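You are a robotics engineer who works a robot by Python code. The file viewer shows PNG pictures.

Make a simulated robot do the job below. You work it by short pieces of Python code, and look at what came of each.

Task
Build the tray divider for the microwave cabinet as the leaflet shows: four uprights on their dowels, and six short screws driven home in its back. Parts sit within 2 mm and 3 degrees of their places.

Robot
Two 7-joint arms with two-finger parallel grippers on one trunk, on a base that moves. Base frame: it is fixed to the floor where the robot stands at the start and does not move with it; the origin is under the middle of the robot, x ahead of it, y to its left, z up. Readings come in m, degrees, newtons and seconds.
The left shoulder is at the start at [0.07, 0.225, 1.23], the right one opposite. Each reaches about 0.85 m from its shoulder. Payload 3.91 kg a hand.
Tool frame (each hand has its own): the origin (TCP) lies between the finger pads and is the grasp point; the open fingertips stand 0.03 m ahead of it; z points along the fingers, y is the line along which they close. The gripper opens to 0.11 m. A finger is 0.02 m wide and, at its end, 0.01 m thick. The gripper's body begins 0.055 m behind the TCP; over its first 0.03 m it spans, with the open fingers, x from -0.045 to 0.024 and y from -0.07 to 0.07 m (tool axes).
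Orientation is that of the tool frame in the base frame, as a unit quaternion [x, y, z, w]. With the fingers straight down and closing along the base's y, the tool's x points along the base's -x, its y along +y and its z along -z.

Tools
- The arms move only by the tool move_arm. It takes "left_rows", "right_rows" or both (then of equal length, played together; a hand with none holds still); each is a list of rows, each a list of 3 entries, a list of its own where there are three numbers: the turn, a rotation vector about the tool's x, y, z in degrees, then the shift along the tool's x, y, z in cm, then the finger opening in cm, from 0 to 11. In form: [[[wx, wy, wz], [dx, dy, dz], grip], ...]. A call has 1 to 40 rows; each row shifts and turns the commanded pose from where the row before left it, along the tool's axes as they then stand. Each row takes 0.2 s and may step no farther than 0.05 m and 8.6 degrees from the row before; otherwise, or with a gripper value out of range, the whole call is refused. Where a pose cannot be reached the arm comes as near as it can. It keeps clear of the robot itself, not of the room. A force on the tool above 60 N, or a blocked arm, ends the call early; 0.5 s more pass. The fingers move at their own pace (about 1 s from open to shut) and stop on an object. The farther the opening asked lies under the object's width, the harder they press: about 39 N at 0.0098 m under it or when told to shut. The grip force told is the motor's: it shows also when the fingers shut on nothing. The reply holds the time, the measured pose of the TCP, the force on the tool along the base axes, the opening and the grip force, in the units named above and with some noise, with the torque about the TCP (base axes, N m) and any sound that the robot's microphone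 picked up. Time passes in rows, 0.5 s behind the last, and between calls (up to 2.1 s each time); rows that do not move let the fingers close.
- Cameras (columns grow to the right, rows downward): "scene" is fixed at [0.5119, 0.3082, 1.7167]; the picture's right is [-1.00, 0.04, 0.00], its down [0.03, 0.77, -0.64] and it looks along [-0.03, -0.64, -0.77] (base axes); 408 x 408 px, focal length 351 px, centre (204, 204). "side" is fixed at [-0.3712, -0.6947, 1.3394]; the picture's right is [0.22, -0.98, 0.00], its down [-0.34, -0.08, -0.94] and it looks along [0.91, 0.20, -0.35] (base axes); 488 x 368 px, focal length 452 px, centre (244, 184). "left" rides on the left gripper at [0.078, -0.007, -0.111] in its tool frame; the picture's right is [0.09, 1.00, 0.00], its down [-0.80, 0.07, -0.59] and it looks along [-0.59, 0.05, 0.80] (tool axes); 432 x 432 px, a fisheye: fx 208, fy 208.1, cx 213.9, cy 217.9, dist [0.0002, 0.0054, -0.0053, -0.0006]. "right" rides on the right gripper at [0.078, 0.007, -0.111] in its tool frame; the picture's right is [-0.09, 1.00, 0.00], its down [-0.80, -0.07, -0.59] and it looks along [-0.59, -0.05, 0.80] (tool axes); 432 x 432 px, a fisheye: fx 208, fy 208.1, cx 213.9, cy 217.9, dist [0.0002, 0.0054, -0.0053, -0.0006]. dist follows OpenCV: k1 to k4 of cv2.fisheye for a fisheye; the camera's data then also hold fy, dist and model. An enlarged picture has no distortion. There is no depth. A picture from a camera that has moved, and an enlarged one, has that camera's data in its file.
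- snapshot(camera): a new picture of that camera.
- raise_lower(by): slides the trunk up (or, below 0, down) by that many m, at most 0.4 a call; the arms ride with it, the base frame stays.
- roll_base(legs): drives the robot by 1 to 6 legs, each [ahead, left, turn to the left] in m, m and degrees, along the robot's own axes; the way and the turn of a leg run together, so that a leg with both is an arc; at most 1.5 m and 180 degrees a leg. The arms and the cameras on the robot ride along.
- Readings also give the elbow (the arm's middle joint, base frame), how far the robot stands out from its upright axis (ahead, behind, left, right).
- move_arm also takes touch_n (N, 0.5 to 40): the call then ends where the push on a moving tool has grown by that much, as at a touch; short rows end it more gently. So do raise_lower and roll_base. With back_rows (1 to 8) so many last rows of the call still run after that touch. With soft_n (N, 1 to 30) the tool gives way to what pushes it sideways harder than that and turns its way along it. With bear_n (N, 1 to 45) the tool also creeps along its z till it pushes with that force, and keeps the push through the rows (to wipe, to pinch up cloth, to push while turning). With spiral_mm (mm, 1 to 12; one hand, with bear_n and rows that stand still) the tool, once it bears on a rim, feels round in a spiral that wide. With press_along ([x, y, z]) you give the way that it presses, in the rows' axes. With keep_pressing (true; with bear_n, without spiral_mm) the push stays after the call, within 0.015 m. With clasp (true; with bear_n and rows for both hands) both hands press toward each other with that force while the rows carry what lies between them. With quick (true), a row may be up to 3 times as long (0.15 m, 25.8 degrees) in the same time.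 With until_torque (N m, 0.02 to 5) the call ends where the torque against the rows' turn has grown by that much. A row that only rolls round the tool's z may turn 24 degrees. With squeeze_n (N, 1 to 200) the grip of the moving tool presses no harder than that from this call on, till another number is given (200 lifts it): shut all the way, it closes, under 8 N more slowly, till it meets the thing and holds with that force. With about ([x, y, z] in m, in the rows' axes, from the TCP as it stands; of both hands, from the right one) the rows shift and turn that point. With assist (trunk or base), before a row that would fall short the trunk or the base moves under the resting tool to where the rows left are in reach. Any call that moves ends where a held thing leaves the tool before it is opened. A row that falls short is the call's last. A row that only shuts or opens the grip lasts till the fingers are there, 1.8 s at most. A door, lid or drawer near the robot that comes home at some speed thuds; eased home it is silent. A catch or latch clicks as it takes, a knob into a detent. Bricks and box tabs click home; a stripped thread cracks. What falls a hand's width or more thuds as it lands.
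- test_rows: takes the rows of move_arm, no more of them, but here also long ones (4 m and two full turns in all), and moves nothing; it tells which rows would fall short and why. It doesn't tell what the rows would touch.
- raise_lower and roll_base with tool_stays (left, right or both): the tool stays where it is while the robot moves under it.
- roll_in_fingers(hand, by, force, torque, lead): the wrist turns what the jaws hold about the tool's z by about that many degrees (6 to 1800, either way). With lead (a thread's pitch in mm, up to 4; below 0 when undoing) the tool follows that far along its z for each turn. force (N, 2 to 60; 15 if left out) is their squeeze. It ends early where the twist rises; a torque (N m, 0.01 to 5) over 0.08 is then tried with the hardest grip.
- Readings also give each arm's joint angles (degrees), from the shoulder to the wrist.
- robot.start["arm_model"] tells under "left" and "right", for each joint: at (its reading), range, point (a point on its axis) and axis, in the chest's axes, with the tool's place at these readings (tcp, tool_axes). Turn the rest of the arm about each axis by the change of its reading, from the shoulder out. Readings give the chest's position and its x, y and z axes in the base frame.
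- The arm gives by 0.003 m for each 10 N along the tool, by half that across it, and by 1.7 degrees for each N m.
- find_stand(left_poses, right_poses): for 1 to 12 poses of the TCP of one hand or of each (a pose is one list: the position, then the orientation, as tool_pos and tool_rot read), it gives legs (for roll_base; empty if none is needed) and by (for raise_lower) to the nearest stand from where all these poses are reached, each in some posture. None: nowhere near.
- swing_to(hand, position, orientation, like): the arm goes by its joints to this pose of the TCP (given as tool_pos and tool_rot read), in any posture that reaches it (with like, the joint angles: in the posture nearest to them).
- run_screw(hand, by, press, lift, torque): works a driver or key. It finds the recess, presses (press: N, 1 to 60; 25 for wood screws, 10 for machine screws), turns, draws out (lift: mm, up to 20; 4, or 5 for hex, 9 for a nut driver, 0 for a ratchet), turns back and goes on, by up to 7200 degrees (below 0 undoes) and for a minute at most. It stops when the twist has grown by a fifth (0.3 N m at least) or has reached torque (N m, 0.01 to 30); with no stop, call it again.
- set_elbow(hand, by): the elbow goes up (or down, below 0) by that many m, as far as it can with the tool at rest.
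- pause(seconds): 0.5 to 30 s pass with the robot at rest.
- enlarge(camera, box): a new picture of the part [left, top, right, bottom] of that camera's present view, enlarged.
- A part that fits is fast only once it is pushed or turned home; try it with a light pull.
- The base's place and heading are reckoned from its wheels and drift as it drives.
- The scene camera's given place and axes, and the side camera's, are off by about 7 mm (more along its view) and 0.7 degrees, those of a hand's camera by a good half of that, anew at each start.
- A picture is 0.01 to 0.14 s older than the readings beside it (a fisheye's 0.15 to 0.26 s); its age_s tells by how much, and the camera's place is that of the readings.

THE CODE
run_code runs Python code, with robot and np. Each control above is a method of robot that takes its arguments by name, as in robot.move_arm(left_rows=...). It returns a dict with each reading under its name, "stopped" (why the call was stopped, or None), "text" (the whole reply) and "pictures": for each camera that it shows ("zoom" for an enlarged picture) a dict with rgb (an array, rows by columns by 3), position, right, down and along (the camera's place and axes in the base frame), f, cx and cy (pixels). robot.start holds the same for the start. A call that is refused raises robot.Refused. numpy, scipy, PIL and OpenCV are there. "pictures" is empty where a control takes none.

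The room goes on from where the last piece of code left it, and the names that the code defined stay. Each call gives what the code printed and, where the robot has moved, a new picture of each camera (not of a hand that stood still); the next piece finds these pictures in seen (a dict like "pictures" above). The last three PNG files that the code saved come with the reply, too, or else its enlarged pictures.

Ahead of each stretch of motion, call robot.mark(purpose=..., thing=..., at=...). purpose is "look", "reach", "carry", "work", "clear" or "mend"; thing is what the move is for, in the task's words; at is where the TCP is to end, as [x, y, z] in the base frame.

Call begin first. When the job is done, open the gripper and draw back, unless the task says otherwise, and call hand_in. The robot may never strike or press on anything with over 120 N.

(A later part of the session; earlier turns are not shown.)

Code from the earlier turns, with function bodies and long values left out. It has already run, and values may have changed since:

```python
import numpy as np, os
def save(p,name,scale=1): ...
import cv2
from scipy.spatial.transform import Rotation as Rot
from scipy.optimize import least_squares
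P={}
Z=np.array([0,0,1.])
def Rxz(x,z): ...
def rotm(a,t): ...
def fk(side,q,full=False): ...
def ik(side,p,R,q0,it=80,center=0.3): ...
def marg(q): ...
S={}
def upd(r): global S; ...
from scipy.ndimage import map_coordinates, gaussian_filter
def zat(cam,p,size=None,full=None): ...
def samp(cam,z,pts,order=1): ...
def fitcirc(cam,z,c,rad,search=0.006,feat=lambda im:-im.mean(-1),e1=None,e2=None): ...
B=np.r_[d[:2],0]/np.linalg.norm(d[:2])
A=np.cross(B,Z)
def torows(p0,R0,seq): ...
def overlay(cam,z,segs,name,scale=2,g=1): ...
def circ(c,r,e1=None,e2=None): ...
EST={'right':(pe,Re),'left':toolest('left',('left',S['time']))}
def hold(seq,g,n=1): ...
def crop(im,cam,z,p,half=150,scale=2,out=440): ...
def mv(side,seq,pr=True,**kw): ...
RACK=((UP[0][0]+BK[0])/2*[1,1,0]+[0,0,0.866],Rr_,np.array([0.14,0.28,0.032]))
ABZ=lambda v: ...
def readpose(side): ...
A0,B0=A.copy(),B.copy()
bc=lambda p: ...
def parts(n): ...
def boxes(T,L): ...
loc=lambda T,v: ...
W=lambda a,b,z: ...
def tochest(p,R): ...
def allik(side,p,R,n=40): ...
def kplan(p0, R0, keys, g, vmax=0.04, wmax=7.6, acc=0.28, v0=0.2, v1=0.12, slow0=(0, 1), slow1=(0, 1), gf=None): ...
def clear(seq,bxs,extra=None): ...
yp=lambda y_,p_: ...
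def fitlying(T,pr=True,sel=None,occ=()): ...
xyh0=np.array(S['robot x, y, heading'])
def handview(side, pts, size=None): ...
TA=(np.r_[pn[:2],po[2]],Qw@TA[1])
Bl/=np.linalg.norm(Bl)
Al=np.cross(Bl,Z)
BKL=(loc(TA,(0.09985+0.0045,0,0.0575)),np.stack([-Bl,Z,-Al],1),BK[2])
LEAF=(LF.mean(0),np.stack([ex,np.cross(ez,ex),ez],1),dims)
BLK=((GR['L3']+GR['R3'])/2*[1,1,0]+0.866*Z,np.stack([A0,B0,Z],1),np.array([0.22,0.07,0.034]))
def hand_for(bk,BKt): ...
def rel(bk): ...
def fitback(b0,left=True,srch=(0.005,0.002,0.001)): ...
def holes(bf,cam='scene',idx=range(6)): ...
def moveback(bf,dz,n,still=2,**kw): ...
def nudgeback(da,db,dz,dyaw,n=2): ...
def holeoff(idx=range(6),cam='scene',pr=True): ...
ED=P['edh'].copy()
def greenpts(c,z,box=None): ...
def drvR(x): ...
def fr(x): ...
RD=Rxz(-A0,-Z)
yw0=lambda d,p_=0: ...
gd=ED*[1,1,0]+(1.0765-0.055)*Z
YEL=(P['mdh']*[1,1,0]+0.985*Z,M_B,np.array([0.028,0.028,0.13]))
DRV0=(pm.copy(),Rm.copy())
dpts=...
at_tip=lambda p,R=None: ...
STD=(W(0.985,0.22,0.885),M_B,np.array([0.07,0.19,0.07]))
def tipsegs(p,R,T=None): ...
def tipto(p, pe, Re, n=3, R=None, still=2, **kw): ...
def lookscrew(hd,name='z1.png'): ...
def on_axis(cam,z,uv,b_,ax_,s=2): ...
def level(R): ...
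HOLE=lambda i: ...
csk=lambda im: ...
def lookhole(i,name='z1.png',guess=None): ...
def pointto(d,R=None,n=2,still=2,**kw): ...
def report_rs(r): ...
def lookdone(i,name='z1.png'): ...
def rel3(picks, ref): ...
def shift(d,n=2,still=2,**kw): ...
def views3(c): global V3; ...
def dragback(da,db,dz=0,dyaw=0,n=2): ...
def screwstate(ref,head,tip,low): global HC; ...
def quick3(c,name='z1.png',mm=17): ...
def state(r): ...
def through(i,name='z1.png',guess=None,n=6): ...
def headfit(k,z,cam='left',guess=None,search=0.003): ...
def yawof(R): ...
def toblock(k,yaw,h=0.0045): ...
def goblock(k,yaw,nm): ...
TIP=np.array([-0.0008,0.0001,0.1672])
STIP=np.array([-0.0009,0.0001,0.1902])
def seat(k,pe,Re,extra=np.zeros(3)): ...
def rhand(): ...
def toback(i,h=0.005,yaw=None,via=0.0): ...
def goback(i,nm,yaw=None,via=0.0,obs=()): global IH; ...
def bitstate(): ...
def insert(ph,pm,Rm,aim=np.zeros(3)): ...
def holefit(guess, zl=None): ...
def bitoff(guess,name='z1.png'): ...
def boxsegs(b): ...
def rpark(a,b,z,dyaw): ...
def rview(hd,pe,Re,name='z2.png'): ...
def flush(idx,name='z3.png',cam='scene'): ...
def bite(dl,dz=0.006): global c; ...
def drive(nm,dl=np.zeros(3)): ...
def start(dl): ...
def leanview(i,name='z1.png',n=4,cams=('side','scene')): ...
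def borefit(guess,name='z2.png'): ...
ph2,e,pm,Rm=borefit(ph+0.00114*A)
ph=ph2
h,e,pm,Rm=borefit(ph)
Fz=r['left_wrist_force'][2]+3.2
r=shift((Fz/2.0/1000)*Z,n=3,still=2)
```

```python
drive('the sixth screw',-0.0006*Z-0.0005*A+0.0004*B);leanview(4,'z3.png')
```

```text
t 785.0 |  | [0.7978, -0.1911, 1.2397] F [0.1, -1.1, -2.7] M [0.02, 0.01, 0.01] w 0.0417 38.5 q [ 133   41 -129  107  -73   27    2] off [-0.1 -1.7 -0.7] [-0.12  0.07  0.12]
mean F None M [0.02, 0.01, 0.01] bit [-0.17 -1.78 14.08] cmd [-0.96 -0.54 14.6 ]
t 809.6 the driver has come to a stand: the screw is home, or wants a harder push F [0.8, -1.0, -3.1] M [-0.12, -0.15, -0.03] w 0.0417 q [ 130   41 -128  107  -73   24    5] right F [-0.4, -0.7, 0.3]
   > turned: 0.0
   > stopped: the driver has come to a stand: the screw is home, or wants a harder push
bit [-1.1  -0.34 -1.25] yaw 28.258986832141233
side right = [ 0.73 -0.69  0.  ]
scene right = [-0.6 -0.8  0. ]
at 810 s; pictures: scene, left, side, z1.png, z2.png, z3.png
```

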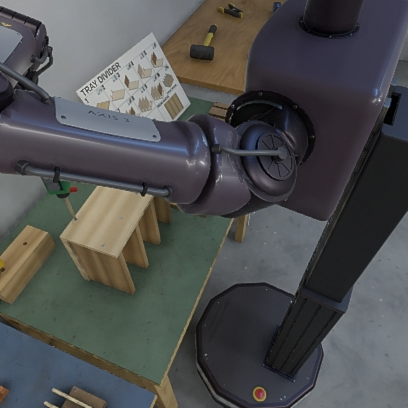

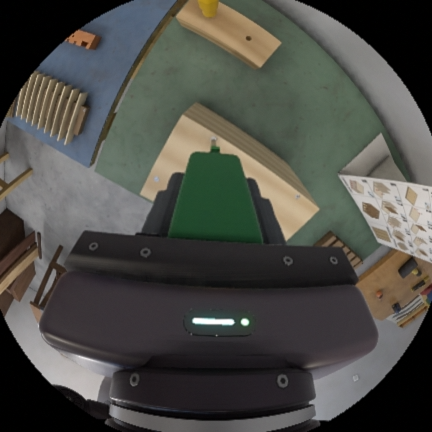

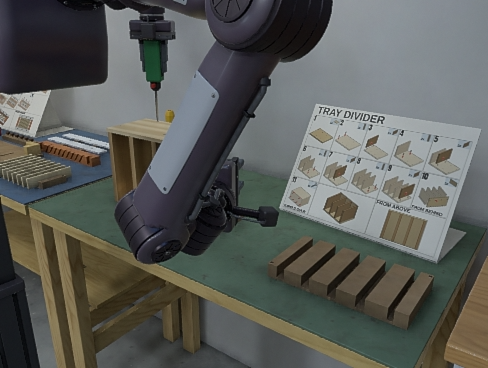

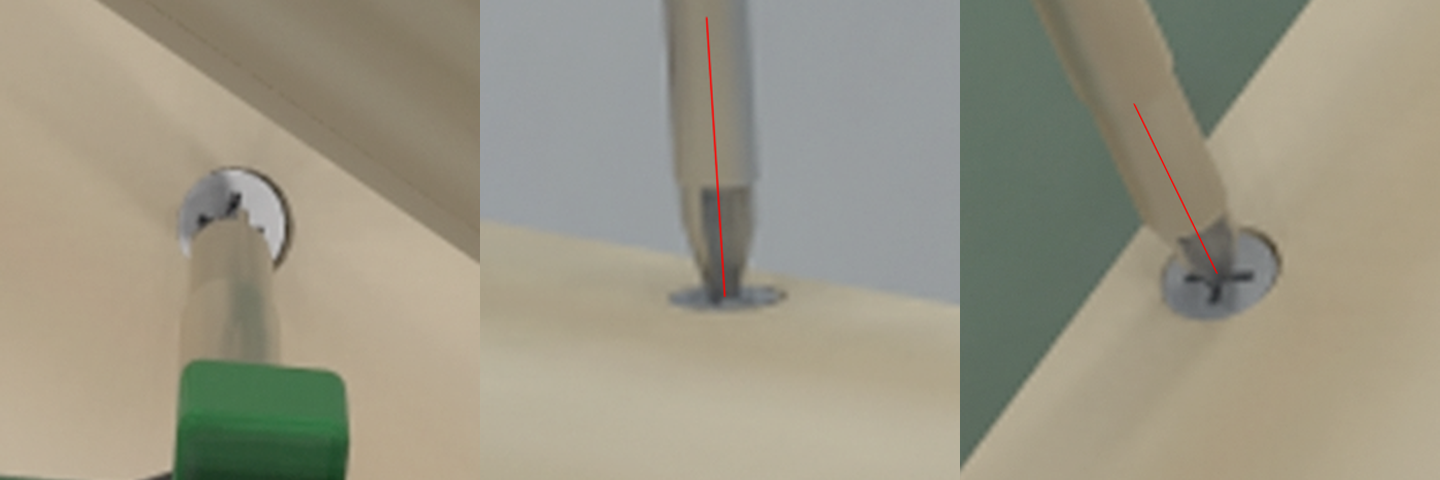

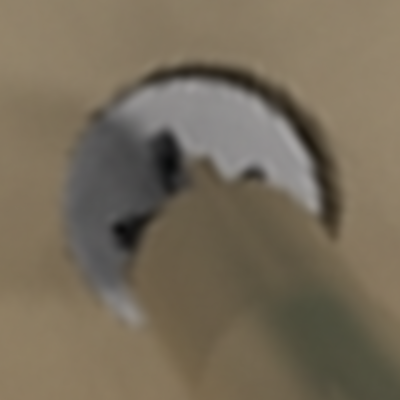

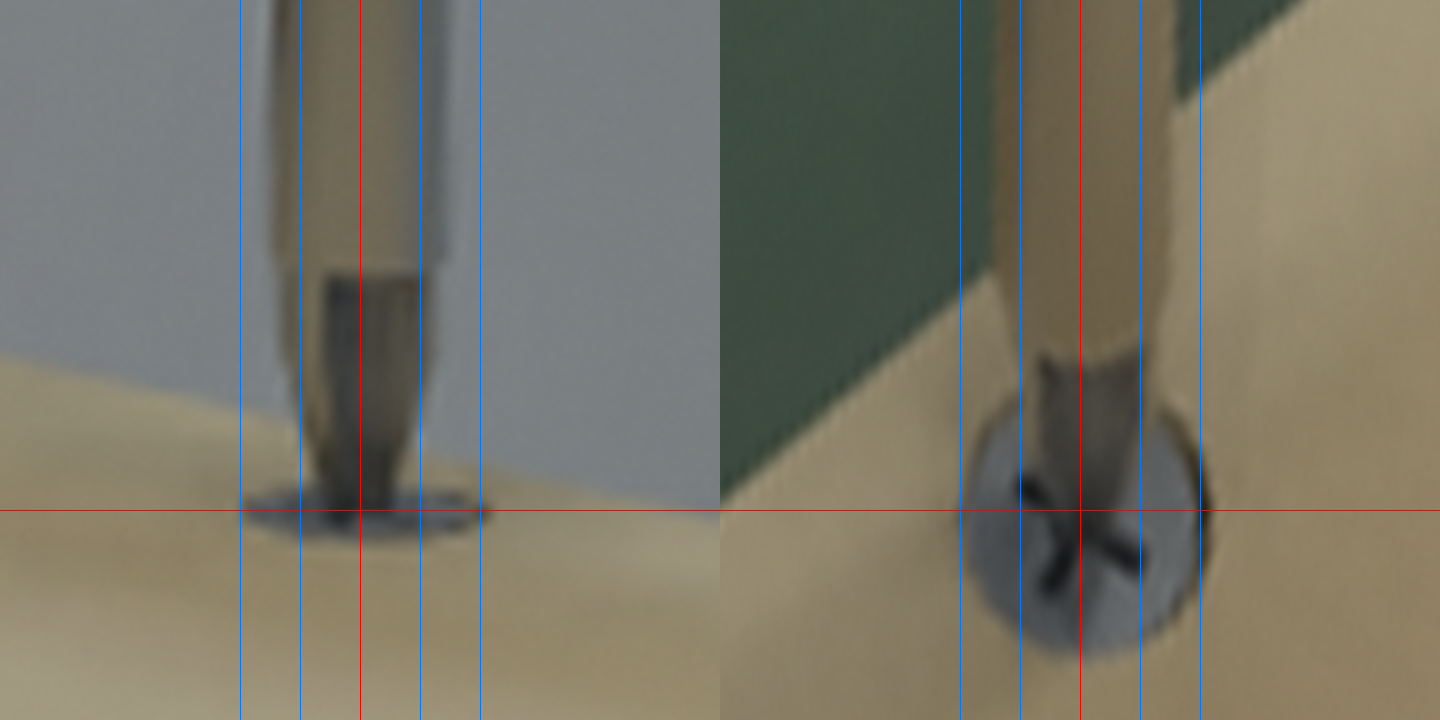

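```python
print(ED,bc(ED),DRV0,gd,yawof(RD))
print(robot.start['arm_model']['left'] if 0 else [j['range'] for j in robot.start['arm_model']['left']['joints']] if 'joints' in robot.start['arm_model']['left'] else robot.start['arm_model']['left'].keys())
print(dpts.min(0),dpts.max(0))
z=zat('scene',ED,size=40);a=overlay('scene',z,[circ(ED,0.0045)],None,2,0.8)
zl=handview('left',[ED],40)[0][1];b=overlay('left',zl,[circ(ED,0.0045)],None,2,0.8)
save(np.hstack([cv2.resize(a,(700,700)),cv2.resize(b,(700,700))]),'z1.png')
```

```text
[ 0.978  -0.2201  0.9198] [0.988 0.172 0.92 ] (array([ 0.9779, -0.2198,  1.0219]), array([[-0.9777,  0.2102,  0.0001],
       [ 0.2102,  0.9777,  0.0016],
       [ 0.0003,  0.0016, -1.    ]])) [ 0.978  -0.2201  1.0215] -180.0
dict_keys(['at', 'range', 'point', 'axis', 'slides', 'tcp', 'tool_axes'])
[-0.029 -0.029  0.03 ] [0.029 0.029 0.168]
at 810 s; pictures: z1.png
```

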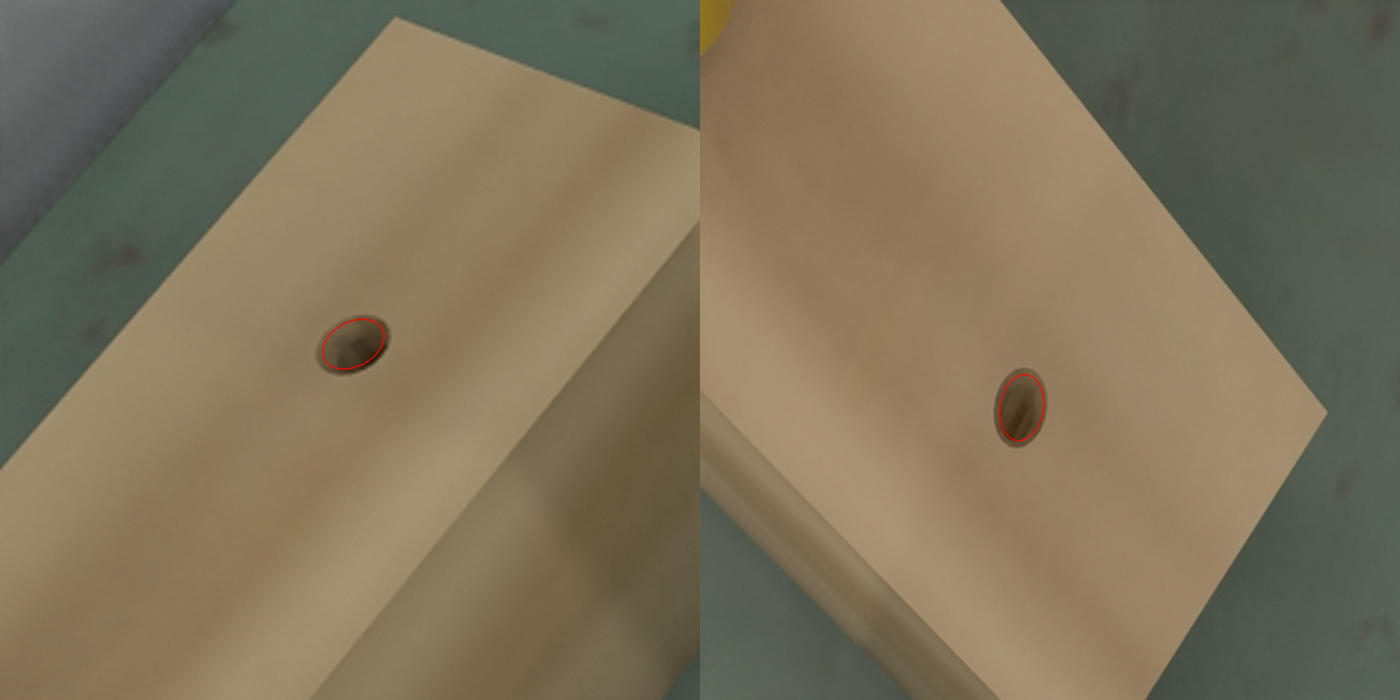

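```python
EST['left']=readpose('left');p0,R0=EST['left'];y0=yawof(R0)
def tostand(y1=180,h=0.008):
    R1=yw0(y1);tg=ED+h*Z-R1@TIP;d=(tg-p0)*[1,1,0];yy=lambda t:yw0(y0+(y1-y0)*t);top=p0[2]+0.022
    keys=[(p0+0.012*Z,R0),(np.r_[(p0+0.1*d)[:2],top],yy(0.1)),(np.r_[(p0+0.42*d)[:2],top-0.003],yy(0.38)),(np.r_[(p0+0.75*d)[:2],top-0.04],yy(0.66)),(np.r_[(p0+0.97*d)[:2],tg[2]+0.05],yy(0.93)),(tg+0.02*Z,R1),(tg,R1)]
    return hold(kplan(p0,R0,keys,0,vmax=0.036,wmax=8.2,acc=0.28,slow0=(0.008,0.008),slow1=(0.02,0.01)),0,2),tg
sl,tg=tostand();sq=[(p,R,4.2) for p,R,g in sl];print(len(sl),clear(sq,boxes(TA,parts(4))+[BKL],dpts),clear(sq,[YEL,STD],dpts))
print(robot.test_rows(left_rows=torows(*EST['left'],sl))['text'])
dn=[(sl[-1][0]-0.025*k*Z,sl[-1][1],0) for k in(1,2,3)]
print(robot.test_rows(left_rows=torows(*EST['left'],sl+dn))['text'])
print(robot.start['arm_model']['left']['range'])
```

```text
26 [  6  13  18  21  26  34  44  53  63  74  85  96 107 117 126 133 136 139 140 140 140 140 140 141 141 141] [199 198 193 184 175 165 155 145 135 125 115 105  96  89  83  78  75  72  62  51  37  25  15   7   7   7]
every row is in reach
every row is in reach
[[-66.0, 170.0], [-23.0, 147.0], [-147.0, 147.0], [2.0, 144.0], [-84.0, 84.0], [-115.0, 115.0], [-172.0, 172.0]]
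at 810 s; pictures: scene, side
```

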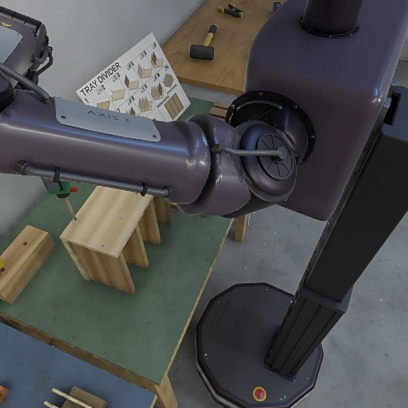

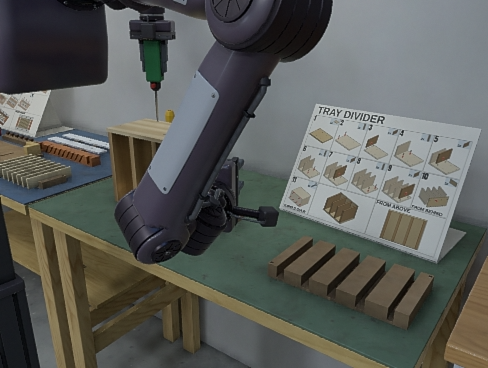

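```python
robot.mark(purpose='carry',thing='the electric driver, back into its stand',at=(ED-0.065*Z-RD@TIP).tolist())
r=mv('left',sl);r=upd(robot.pause(seconds=0.5))
def lookstand(name='z1.png'):
    pm,Rm=readpose('left');zl=handview('left',[ED],36)[0][1]
    p,r_,e,sc=fitcirc('left',zl,ED,0.0052,0.004,feat=lambda im:-im.sum(-1))
    tp=pm+Rm@TIP;print('hole seen',ABZ(p-ED),'r %.2f e %.2f'%(r_*1000,e*1000),'tip - hole',ABZ(tp-p),'tip - ED',ABZ(tp-ED))
    sg=[circ(p,r_),circ(tp,0.0009)];ims=[crop(overlay('left',zl,sg,None,2,0.7),'left',zl,p+0.005*Z,190,2,500)]
    z=zat('scene',ED+0.006*Z,size=24);ims.append(crop(overlay('scene',z,[circ(ED,0.0052),circ(tp,0.0009)],None,2,0.7),'scene',z,ED+0.006*Z,250,2,500))
    save(np.hstack(ims),name);return pm,Rm,p
pm,Rm,ps=lookstand()
```

```text
t 815.4 |  | [0.9781, -0.2211, 1.0932] F [-0.5, -0.2, -3.1] M [0.0, 0.0, 0.0] w 0.0417 38.9 q [  94   20 -122   40  -73   26  120] off [ 0.8 -1.2 -1.8] [0.45 0.49 0.03]
hole seen [-0.12  0.23  0.  ] r 5.44 e 0.04 tip - hole [-1.3  -0.34  7.1 ] tip - ED [-1.41 -0.11  7.1 ]
at 816 s; pictures: scene, left, side, z1.png
```

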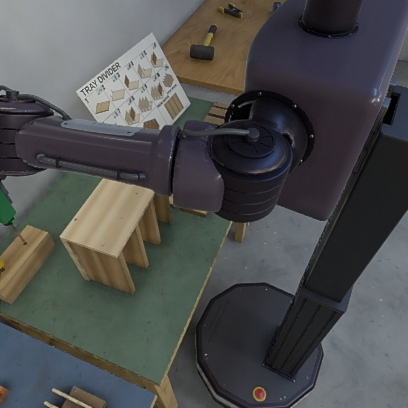

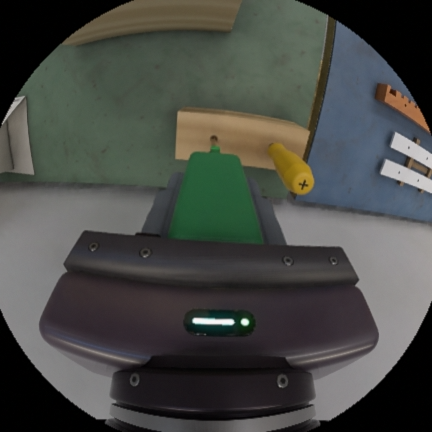

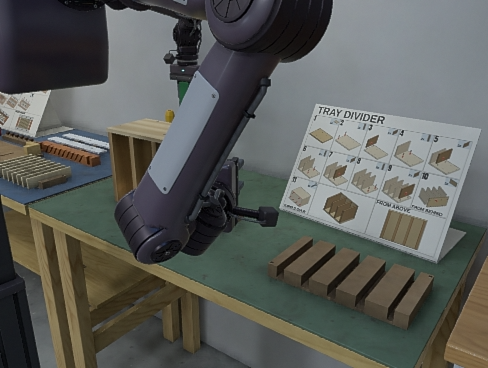

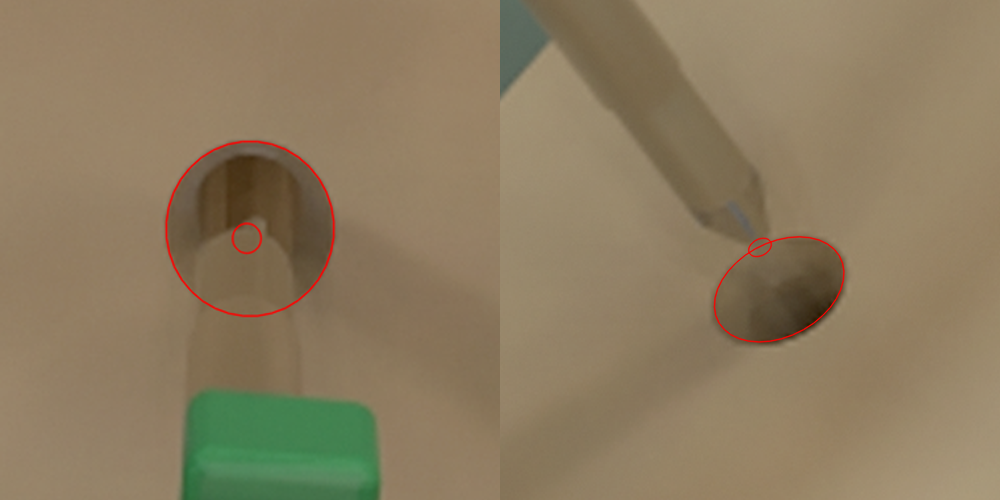

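```python
p0,R0=EST['left'];dR=RD@Rm.T;rv=Rot.from_matrix(dR).as_rotvec();print(np.degrees(rv))
t0=p0+R0@TIP;d=(ps-(pm+Rm@TIP));dl=d*[1,1,0];h=-d[2]
seq=[]
for s_,x in((0.6,0.002),(1,0.006),(1,0.012),(1,0.022),(1,0.034),(1,0.046),(1,0.058),(1,h+0.060),(1,h+0.064),(1,h+0.067),(1,h+0.070)):
    Q=Rot.from_rotvec(rv*s_).as_matrix()@R0;seq.append((t0+dl*s_-x*Z-Q@TIP,Q,0))
r=mv('left',seq,touch_n=5);r=upd(robot.pause(seconds=0.5));print(r.get('left_mean force'),r['left_wrist_force'],r['left_moment'])
pm,Rm=readpose('left');print('tcp - pickup',ABZ(pm-DRV0[0]),'tip depth',ABZ(pm+Rm@TIP-ED))
z=zat('scene',ED+0.02*Z,size=50);a=overlay('scene',z,[],None,2,0.8);zl=handview('left',[ED],60)[0][1];b=overlay('left',zl,[],None,2,0.8)
save(np.hstack([cv2.resize(a,(600,600)),cv2.resize(b,(600,600))]),'z1.png')
```

```text
[-0.4735 -0.5815  0.0554]
t 820.0 | stopped in row 11 (left hand): the force on the tool changed | [0.9756, -0.2179, 1.0218] F [2.2, -0.1, -2.2] M [-0.14, -0.12, 0.01] w 0.0417 39.0 q [  86   19 -120   36  -66   22  120] off [-1.6  1.2  4.5] [ 0.11 -0.02 -0.17]
[1.53, -0.26, -2.93] [1.9, -0.8, -1.9] [-0.03, -0.14, -0.02]
tcp - pickup [-2.55  0.11  0.07] tip depth [ -0.96   0.65 -65.  ]
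at 820 s; pictures: scene, left, side, z1.png
```

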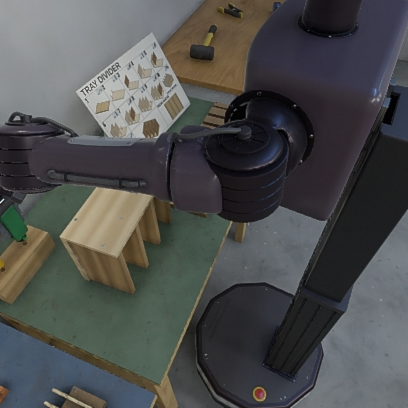

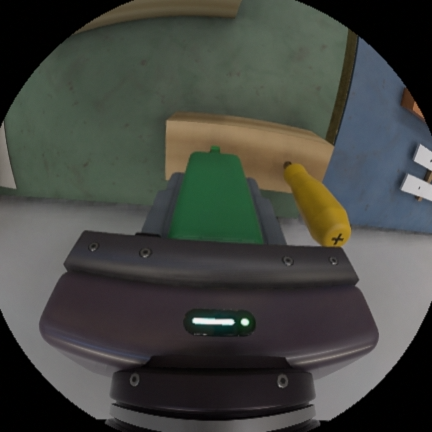

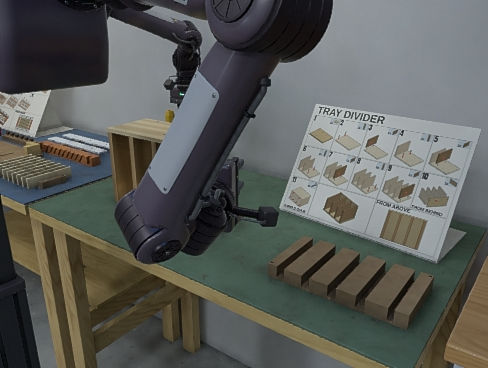

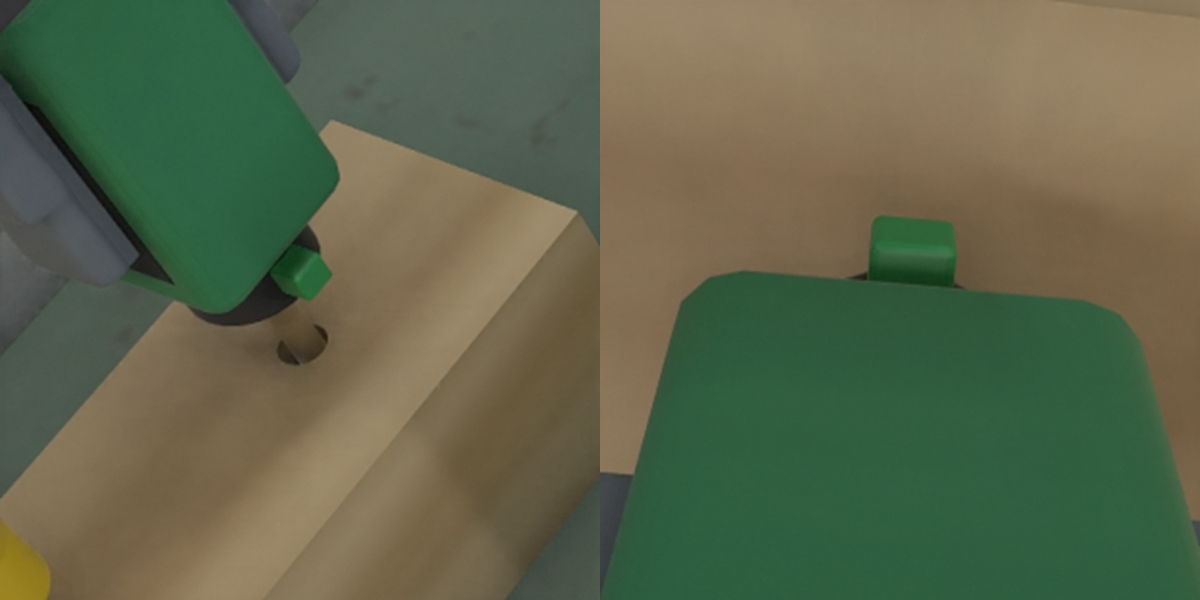

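```python
z1=robot.enlarge(camera='side',box=[280,165,400,255])['pictures']['zoom'];z2=robot.enlarge(camera='side',box=[350,130,480,260])['pictures']['zoom'];z3=robot.enlarge(camera='side',box=[280,172,330,215])['pictures']['zoom']
save(cv2.resize(z1['rgb'],None,fx=2,fy=2,interpolation=cv2.INTER_CUBIC),'z1.png');save(cv2.resize(z2['rgb'],None,fx=2,fy=2,interpolation=cv2.INTER_CUBIC),'z2.png');save(cv2.resize(z3['rgb'],None,fx=1.5,fy=1.5,interpolation=cv2.INTER_CUBIC),'z3.png')
```

```text
at 820 s; pictures: z1.png, z2.png, z3.png
```

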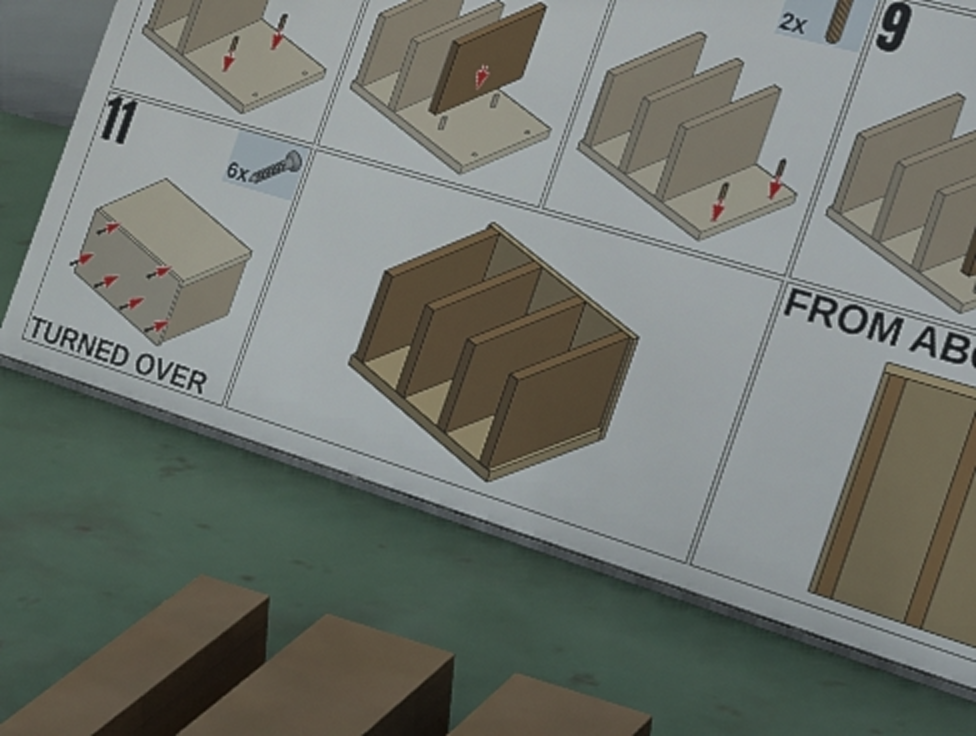

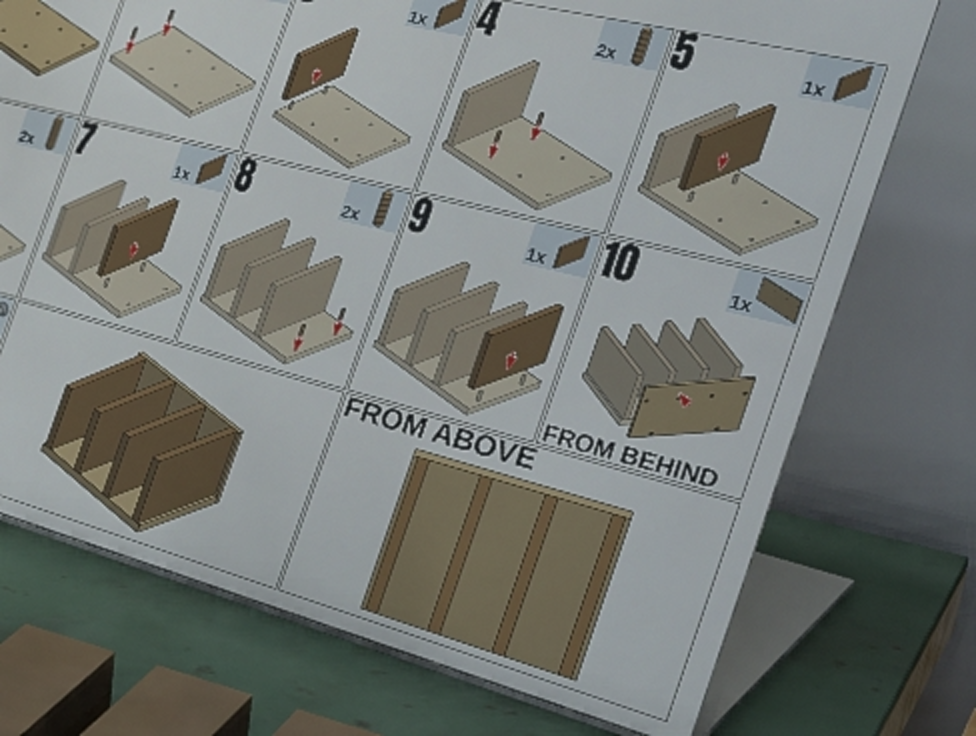

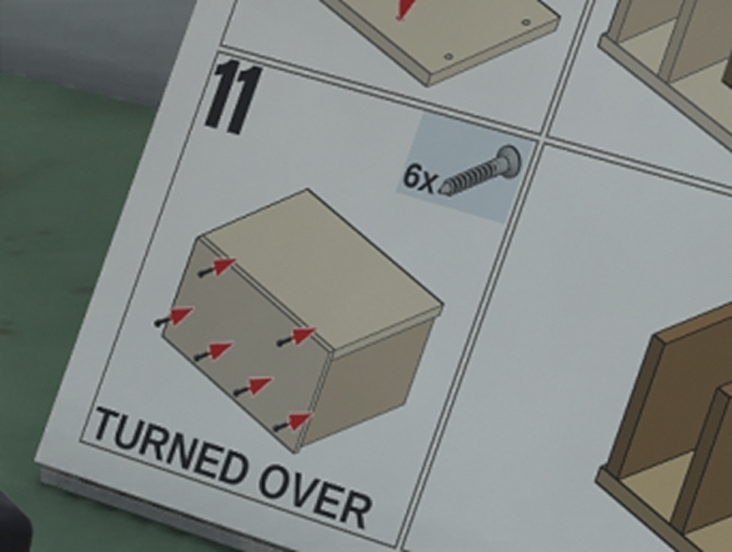

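```python
import types
fn=[k for k,v in globals().items() if isinstance(v,types.FunctionType) and v.__code__.co_filename.startswith('code')]
print([(k,globals()[k].__code__.co_filename[4:]) for k in fn])
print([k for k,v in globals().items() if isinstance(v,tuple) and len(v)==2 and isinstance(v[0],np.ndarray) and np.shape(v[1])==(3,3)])
print(list(P.keys()))
```

```text
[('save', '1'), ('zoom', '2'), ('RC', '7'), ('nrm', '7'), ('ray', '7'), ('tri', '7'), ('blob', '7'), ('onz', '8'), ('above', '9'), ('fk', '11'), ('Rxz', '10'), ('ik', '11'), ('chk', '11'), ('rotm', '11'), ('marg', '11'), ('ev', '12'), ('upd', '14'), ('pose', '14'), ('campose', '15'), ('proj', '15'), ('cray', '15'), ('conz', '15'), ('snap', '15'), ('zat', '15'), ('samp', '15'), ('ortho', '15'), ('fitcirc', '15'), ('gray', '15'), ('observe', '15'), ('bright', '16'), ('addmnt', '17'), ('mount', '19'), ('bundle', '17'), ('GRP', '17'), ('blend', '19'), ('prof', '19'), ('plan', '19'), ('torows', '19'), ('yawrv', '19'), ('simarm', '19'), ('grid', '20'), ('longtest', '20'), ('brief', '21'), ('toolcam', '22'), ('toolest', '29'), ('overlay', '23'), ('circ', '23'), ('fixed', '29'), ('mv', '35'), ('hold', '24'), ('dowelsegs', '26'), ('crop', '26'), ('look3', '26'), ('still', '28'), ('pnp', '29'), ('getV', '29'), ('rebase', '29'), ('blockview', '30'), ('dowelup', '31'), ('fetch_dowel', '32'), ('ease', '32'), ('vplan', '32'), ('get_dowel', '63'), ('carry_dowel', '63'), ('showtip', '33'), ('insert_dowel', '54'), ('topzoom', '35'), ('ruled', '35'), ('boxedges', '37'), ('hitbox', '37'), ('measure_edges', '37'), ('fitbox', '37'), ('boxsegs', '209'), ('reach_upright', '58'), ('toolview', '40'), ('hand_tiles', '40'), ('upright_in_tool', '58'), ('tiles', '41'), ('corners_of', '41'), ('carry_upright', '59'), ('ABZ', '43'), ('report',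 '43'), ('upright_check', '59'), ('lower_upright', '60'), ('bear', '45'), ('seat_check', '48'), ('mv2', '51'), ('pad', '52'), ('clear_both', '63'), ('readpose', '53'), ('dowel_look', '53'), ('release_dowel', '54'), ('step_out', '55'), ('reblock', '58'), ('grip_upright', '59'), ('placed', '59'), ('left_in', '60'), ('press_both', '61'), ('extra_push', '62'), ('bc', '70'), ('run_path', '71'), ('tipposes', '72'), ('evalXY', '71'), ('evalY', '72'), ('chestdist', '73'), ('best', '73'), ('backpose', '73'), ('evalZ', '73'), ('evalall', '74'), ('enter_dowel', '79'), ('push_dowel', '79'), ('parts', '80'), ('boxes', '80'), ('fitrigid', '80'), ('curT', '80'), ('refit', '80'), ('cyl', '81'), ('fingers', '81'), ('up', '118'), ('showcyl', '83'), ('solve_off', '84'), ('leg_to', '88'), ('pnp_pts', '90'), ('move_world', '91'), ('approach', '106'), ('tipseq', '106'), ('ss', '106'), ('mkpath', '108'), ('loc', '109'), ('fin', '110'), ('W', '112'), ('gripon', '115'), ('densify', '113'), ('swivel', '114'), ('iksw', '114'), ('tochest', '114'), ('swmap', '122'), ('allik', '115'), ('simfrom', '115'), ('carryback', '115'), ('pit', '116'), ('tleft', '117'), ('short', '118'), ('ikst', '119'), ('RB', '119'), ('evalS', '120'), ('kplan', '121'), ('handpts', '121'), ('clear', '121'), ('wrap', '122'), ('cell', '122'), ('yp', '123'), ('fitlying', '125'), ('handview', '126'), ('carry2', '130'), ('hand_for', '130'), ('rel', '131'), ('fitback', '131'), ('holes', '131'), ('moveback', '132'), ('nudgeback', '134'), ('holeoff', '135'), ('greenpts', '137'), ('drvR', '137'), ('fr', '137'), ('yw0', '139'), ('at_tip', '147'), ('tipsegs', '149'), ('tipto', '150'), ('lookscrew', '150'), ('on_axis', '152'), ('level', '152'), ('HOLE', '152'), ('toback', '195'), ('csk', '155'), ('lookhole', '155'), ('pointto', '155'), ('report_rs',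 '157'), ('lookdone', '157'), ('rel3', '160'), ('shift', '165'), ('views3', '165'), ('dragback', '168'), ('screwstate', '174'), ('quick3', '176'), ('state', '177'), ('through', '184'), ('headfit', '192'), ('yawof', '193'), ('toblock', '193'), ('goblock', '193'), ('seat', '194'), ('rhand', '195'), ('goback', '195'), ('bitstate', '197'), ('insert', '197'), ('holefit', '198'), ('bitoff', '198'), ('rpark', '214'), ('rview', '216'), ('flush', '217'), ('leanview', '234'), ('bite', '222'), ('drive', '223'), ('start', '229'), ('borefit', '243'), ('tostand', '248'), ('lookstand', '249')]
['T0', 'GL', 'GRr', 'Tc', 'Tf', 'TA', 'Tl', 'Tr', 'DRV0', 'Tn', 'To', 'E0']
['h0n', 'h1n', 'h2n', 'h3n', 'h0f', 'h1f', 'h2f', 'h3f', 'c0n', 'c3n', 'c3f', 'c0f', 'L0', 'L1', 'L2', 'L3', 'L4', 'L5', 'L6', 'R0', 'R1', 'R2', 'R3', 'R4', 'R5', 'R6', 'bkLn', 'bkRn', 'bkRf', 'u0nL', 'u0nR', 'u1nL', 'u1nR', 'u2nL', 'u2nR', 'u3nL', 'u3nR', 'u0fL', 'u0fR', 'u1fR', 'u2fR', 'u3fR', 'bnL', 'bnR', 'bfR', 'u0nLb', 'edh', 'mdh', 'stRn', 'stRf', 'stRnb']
at 820 s; pictures: none, as the robot has not moved
```

```python
for n in['T0','Tc','Tf','TA','Tl','Tr','GL','GRr']:
    T=globals()[n];print(n,T[0].round(4),bc(T[0]),T[1].round(3).tolist())
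print({k:bc(P[k]).round(3).tolist() for k in('bnL','bnR','bfR','h0n','h3f','c0n','c3n','c3f','c0f')})
```

```text
T0 [ 0.668  -0.0932  0.8644] [0.653 0.17  0.864] [[0.921, 0.39, 0.0], [-0.39, 0.921, 0.0], [0.0, 0.0, 1.0]]
Tc [ 0.7578 -0.2619  0.9493] [0.8   0.049 0.949] [[0.0, 0.39, -0.921], [0.0, 0.921, 0.39], [1.0, 0.0, 0.0]]
Tf [ 0.7587 -0.2607  0.95  ] [0.801 0.05  0.95 ] [[-0.001, 0.386, -0.922], [-0.001, 0.922, 0.386], [1.0, 0.002, -0.001]]
TA [ 0.7597 -0.2613  0.9496] [0.802 0.05  0.95 ] [[0.001, 0.387, -0.922], [0.001, 0.922, 0.387], [1.0, -0.001, 0.0]]
Tl [ 0.7597 -0.2612  0.9489] [0.802 0.05  0.949] [[0.003, 0.387, -0.922], [0.0, 0.922, 0.387], [1.0, -0.001, 0.003]]
Tr [ 0.7595 -0.2616  0.9503] [0.802 0.05  0.95 ] [[-0.001, 0.387, -0.922], [-0.003, 0.922, 0.387], [1.0, 0.003, 0.001]]
GL [0.1496 0.0691 0.1117] [0.112 0.121 0.112] [[0.813, -0.391, -0.432], [-0.345, -0.921, 0.183], [-0.469, -0.0, -0.883]]
GRr [ 0.0542 -0.1543  0.1119] [ 0.109 -0.122  0.112] [[0.813, -0.39, -0.432], [-0.344, -0.921, 0.183], [-0.469, -0.0, -0.883]]
{'bnL': [0.519, -0.618, 1.002], 'bnR': [0.519, -0.627, 1.002], 'bfR': [0.789, -0.636, 1.002], 'h0n': [0.596, 0.292, 0.864], 'h3f': [0.713, 0.048, 0.864], 'c0n': [0.553, 0.305, 0.864], 'c3n': [0.555, 0.036, 0.865], 'c3f': [0.755, 0.037, 0.865], 'c0f': [0.753, 0.307, 0.864]}
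at 820 s; pictures: none, as the robot has not moved
```

```python
import linecache
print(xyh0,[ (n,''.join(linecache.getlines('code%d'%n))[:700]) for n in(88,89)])
TA2=fitlying(TA,occ=[BKL]);print(bc(TA2[0]),ABZ(TA2[0]-TA[0]))
PVL=loc(TA,(-0.09985,0,-0.01475));print('pivot',bc(PVL))
XGn,DGn=0.024,0.031
RGl=rotm(Bl,np.radians(-62))@Rxz(Al,-Z)
gL,gR=[loc(TA,(XGn,s*0.1212,0.1298-DGn)) for s in(1,-1)];print(bc(gL),bc(gR))
for side,g_ in(('left',gL),('right',gR)):
    print(side,'lying');[print('  ',q.round(),round(marg(q),1)) for q in allik(side,g_,RGl)[:5]]
    print(side,'pre');[print('  ',q.round(),round(marg(q),1)) for q in allik(side,g_-0.07*RGl[:,2],RGl)[:5]]
    Q=rotm(Bl,np.radians(90));pS=PV0_=W(0.553,0.17,PVL[2])+Q@(g_-PVL)
    print(side,'standing',bc(pS));[print('  ',q.round(),round(marg(q),1)) for q in allik(side,pS,Q@RGl)[:5]]
```

```text
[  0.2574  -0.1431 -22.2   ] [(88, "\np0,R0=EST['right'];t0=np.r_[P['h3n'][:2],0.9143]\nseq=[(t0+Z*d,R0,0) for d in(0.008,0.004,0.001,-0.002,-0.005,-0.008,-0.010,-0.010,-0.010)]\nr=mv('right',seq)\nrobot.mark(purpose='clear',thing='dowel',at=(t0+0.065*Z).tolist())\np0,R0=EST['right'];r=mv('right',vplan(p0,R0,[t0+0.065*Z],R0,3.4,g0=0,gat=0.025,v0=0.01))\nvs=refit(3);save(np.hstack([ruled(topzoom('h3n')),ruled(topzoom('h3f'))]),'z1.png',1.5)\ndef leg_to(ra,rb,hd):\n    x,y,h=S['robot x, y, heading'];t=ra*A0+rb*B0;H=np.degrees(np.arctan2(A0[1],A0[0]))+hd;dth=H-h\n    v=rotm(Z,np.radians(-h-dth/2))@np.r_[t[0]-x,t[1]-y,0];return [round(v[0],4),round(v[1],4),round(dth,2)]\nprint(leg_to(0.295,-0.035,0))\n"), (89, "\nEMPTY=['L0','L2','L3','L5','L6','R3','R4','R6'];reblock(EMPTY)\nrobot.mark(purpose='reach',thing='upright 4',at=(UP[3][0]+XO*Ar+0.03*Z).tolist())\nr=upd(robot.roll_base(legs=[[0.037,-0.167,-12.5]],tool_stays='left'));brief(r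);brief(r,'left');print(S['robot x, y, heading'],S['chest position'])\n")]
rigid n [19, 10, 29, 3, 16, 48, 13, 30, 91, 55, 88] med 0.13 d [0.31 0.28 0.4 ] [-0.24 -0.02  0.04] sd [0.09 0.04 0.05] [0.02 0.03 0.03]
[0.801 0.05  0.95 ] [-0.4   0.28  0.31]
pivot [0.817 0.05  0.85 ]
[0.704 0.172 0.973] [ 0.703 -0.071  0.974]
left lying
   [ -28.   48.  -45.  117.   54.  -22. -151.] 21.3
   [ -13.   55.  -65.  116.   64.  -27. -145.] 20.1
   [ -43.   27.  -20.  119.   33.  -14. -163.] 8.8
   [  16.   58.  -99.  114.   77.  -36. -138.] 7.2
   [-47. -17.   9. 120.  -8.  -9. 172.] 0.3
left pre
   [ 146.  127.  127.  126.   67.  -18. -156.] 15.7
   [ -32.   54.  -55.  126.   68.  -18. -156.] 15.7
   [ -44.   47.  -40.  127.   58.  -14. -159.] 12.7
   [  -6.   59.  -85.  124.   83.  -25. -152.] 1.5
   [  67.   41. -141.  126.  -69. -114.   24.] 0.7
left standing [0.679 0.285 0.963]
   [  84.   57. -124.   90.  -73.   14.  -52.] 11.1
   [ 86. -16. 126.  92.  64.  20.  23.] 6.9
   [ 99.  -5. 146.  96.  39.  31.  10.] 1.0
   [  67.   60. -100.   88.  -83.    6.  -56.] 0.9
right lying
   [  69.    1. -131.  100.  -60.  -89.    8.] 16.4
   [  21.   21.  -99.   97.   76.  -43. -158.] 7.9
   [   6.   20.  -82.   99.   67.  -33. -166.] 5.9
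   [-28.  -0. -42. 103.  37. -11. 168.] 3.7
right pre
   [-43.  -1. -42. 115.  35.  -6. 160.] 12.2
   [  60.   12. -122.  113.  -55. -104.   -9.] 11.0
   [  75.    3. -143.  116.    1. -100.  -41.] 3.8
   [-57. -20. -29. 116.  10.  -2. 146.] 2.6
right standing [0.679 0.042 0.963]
at 820 s; pictures: 3300_zoom.png, 3301_zoom.png, 3302_zoom.png
```

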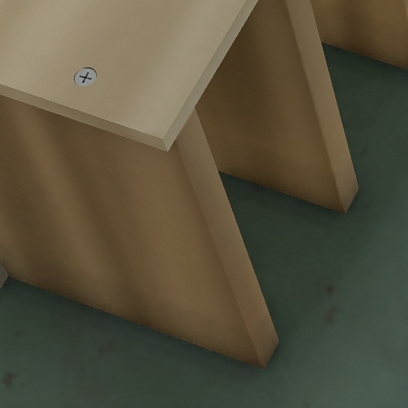

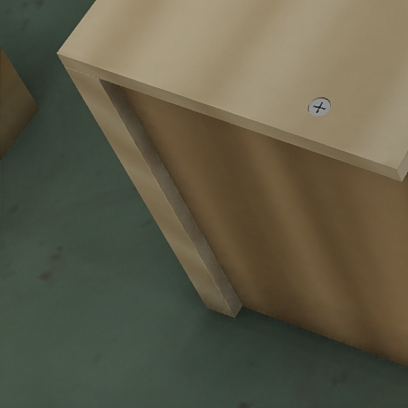

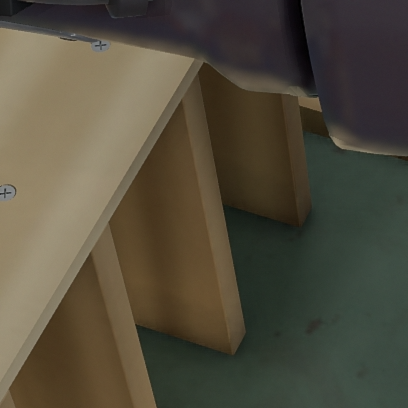

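```python
import time
def dgfor(phi): return 0.055*np.cos(np.radians(phi))-0.024*np.sin(np.radians(phi))-0.005
def upposes(phi,xg,af,bf,s,dz=0,da=0):
    Rl_=rotm(Bl,np.radians(phi-90))@Rxz(Al,-Z);g=loc(TA,(xg,s*0.1212,0.1298-dgfor(phi)));PF=W(af,bf,PVL[2]);o=[]
    o.append((g-0.05*Al+0.03*Z,rotm(Bl,np.radians(8))@Rl_))
    for th,u in((90,0),(72,0),(55,0.05),(35,0.45),(15,0.85),(0,1)):
        Q=rotm(Bl,np.radians(90-th));o.append((PVL+(PF-PVL)*u+Q@(g-PVL),Q@Rl_))
    o.append((o[-1][0]+0.06*Z,rotm(Bl,np.radians(-10))@o[-1][1]))
    return [(p-dz*Z-da*A0,R) for p,R in o]
def margins(side,poses):
    q=np.array([84,40,-124,90,-65,14,-20.]);out=[]
    for p,R in poses[::-1]:
        q,e,a=ik(side,*tochest(p,R),q,it=26,center=0.3);out.append((marg(q) if e<1 and a<0.5 else -e-a*4,q.copy()))
    return out[::-1]
t0=time.time();res=[]
for phi in(22,28,35,42):
    for dz in(-0.06,0,0.05):
        for af,bf in((0.545,0.135),(0.545,0.06)):
            m=[[x[0] for x in margins(side,upposes(phi,0.02,af,bf,s,dz))] for side,s in(('left',1),('right',-1))]
            print(phi,dz,af,bf,np.round(m[0]).astype(int),np.round(m[1]).astype(int))
print(time.time()-t0)
```

```text
22 -0.06 0.545 0.135 [ 3  0 11 17 17 12 11  6] [13 15 15 25 24 18 13 17]
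22 -0.06 0.545 0.06 [ 3  0 11 17 17 16 16 11] [13 15 15 25 25 23 21 18]
22 0 0.545 0.135 [ 5  2 20 23 24 20 17 14] [18 10 22 26 24 18 11 17]
22 0 0.545 0.06 [ 5  2 18 23 24 21 19 17] [18 10 22 26 25 23 21 19]
22 0.05 0.545 0.135 [ 7  3 21 30 30 27 22 21] [11 -3 16 26 24 17  8 15]
22 0.05 0.545 0.06 [ 7  3 19 30 30 26 23 22] [11 -4 16 27 27 23 20 21]
28 -0.06 0.545 0.135 [ 2  0  9 18 16 11 10  5] [17 18 19 25 23 18 10 17]
28 -0.06 0.545 0.06 [ 1  0  9 18 18 15 14 11] [17 18 18 25 25 23 20 17]
28 0 0.545 0.135 [ 5  3 19 25 24 17 15 12] [22 14 24 26 23 17  7 15]
28 0 0.545 0.06 [ 5  3 19 25 24 19 18 15] [22 14 24 26 25 23 19 18]
28 0.05 0.545 0.135 [ 8  5 22 31 31 23 19 18] [14  3 21 27 23 15  3 13]
28 0.05 0.545 0.06 [ 8  5 20 31 30 23 20 20] [14  3 21 27 26 22 17 19]
35 -0.06 0.545 0.135 [ 2  4  9 20 14  9  8  4] [-13  -7  22  25  23  16   6  15]
35 -0.06 0.545 0.06 [ 2  4  9 20 16 14 13 10] [-13  -7  22  26  25  22  19  16]
35 0 0.545 0.135 [ 8  8 17 27 20 15 12  9] [25 18 24 26 22 14  2 13]
35 0 0.545 0.06 [ 8  7 17 27 21 18 15 14] [26 18 24 26 25 21 16 17]
35 0.05 0.545 0.135 [13 11 24 32 26 19 15 15] [ 21   8  24  27  22  12 -42  11]
35 0.05 0.545 0.06 [12 11 23 30 26 21 18 17] [21  7 24 27 25 21 12 17]
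42 -0.06 0.545 0.135 [-14  11  10  20  12   8   6   3] [ 6  4 24 25 22 14  1 12]
42 -0.06 0.545 0.06 [-14  11  10  21  15  13  11   9] [ 6  3 24 26 24 21 14 16]
42 0 0.545 0.135 [10 17 18 27 18 12  9  8] [ 19  21  24  25  21  11 -38   9]
42 0 0.545 0.06 [10 17 18 27 19 16 13 12] [19 21 24 26 24 20 10 15]
42 0.05 0.545 0.135 [20 18 25 30 22 16 12 12] [ 29  12  24  25  19   8 -69   6]
42 0.05 0.545 0.06 [20 17 25 29 23 19 15 15] [29 13 25 27 23 18  4 16]
3.544156789779663
at 820 s; pictures: none, as the robot has not moved
```

```python
PHI2=32;XG2=0.020;DG2=dgfor(PHI2);print(DG2)
RGl=rotm(Bl,np.radians(PHI2-90))@Rxz(Al,-Z)
gL,gR=[loc(TA,(XG2,s*0.1212,0.1298-DG2)) for s in(1,-1)]
for dz in(0,0.02):
  for af,bf in((0.555,0.13),(0.55,0.125),(0.55,0.09)):
    m=[margins(side,upposes(PHI2,XG2,af,bf,s,dz)) for side,s in(('left',1),('right',-1))]
    print(dz,af,bf,[np.round([x[0] for x in k]).astype(int).tolist() for k in m])
m=[margins(side,upposes(PHI2,XG2,0.555,0.13,s,0)) for side,s in(('left',1),('right',-1))]
for k in m:
    for x in k: print(x[1].round())
    print()
C=np.array(S['chest axes']).T;cp=np.array(S['chest position'])
def fkw(side,q):
    tp,TR,pts,axs=fk(side,q,True);return cp+C@tp,C@TR,cp+pts@C.T
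qr0=np.array(S['right_joint angles']);OB=boxes(TA,parts(4))+[BKL,BLK,RACK,LEAF]
for tgt,pt in(((0.60,-0.075,1.05),-42),((0.58,-0.12,1.10),-30),((0.58,-0.20,1.10),-25),((0.58,-0.28,1.08),-15)):
    p=W(*tgt);R=yw0(0,pt);q1,e,a=ik('right',*tochest(p,R),m[1][0][1],it=60);sq=[];el=[]
    for t in np.linspace(0,1,13):
        pp,RR,pts=fkw('right',qr0+(q1-qr0)*t);sq.append((pp,RR,4.2));el.append(bc(pts[3]))
    print(tgt,q1.round(),round(e,1),'clear',clear(sq,OB));print(np.array([bc(x[0]) for x in sq[::2]]).T.round(2));print('elbow',np.array(el[::3]).round(2).tolist())
```

```text
0.02892458294700651
0 0.555 0.13 [[6, 5, 18, 26, 22, 16, 13, 11], [25, 16, 24, 26, 23, 16, 4, 14]]
0 0.55 0.125 [[6, 5, 18, 26, 22, 16, 14, 11], [25, 16, 24, 26, 23, 17, 6, 15]]
0 0.55 0.09 [[6, 5, 18, 26, 22, 17, 15, 13], [25, 16, 24, 26, 24, 21, 12, 17]]
0.02 0.555 0.13 [[8, 6, 21, 28, 24, 18, 15, 13], [27, 11, 24, 26, 23, 15, 2, 13]]
0.02 0.55 0.125 [[8, 6, 21, 28, 24, 18, 15, 13], [27, 11, 24, 26, 23, 16, 4, 15]]
0.02 0.55 0.09 [[8, 6, 21, 28, 24, 19, 16, 15], [26, 11, 24, 26, 25, 21, 11, 17]]
[  19.   65. -106.  129.   78.  -44. -143.]
[  33.   57. -119.  115.   79.  -44. -132.]
[  70.   71. -124.  126.    4.  -57.  -77.]
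[  85.   64. -116.  118.  -49.  -35.  -38.]
[  91.   64. -119.  115.  -62.  -14.  -35.]
[  91.   61. -125.  107.  -68.    4.  -39.]
[  87.   49. -129.   90.  -71.   21.  -46.]
[  98.   61. -128.  107.  -73.   12.  -40.]

[  59.   18. -113.  115.  -56.  -90.  -16.]
[  71.    3. -131.  102.  -53.  -85.    1.]
[  84.    7. -123.  105.  -56.  -54.   -3.]
[  92.    6. -121.   96.  -56.  -24.   -9.]
[  93.    0. -119.   89.  -60.    0.   -8.]
[  87.   -7. -120.   77.  -64.   21.  -12.]
[  81.  -19. -130.   53.  -67.   44.  -23.]
[  90.   -9. -118.   75.  -68.   28.  -13.]

(0.6, -0.075, 1.05) [ 39.  32. -92. 131. -45. -97. -48.] 0.0 clear [172 129 112  62  22  15  20  37  51  55  66  72  45]
[[ 0.5   0.54  0.56  0.55  0.54  0.55  0.6 ]
 [-0.35 -0.3  -0.21 -0.12 -0.07 -0.07 -0.08]
 [ 1.08  1.    0.95  0.93  0.95  0.98  1.05]]
elbow [[0.29, -0.55, 1.35], [0.29, -0.52, 1.29], [0.33, -0.5, 1.23], [0.41, -0.46, 1.2], [0.5, -0.42, 1.2]]
(0.58, -0.12, 1.1) [ -4.  36. -48. 144. -35. -96. -94.] 13.3 clear [172 133 111  94  56  35  36  47  63  73  76  75  68]
[[ 0.5   0.55  0.57  0.57  0.56  0.56  0.58]
 [-0.35 -0.31 -0.24 -0.16 -0.12 -0.11 -0.13]
 [ 1.08  1.01  0.97  0.97  0.99  1.03  1.09]]
elbow [[0.29, -0.55, 1.35], [0.27, -0.53, 1.3], [0.28, -0.5, 1.25], [0.3, -0.46, 1.2], [0.33, -0.42, 1.16]]
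(0.58, -0.2, 1.1) [ -38.    7.   -4.  144.  -53.  -87. -125.] 55.4 clear [172 135 120  84  55  49  53  46  42  48  65  92 125]
[[ 0.5   0.55  0.58  0.6   0.6   0.59  0.56]
 [-0.35 -0.29 -0.22 -0.16 -0.13 -0.15 -0.21]
 [ 1.08  1.01  0.98  0.99  1.01  1.03  1.05]]
elbow [[0.29, -0.55, 1.35], [0.24, -0.5, 1.28], [0.21, -0.44, 1.22], [0.19, -0.36, 1.18], [0.18, -0.27, 1.17]]
(0.58, -0.28, 1.08) [ 65.  76. -87. 144. -74. -34. -32.] 11.0 clear [172 148 134 116  99  88  69  68  77  95 118 148 169]
[[ 0.5   0.57  0.6   0.6   0.58  0.57  0.58]
 [-0.35 -0.29 -0.22 -0.17 -0.17 -0.21 -0.3 ]
 [ 1.08  1.04  1.03  1.03  1.03  1.04  1.08]]
elbow [[0.29, -0.55, 1.35], [0.31, -0.55, 1.34], [0.34, -0.55, 1.34], [0.38, -0.55, 1.35], [0.4, -0.55, 1.37]]
at 820 s; pictures: none, as the robot has not moved
```

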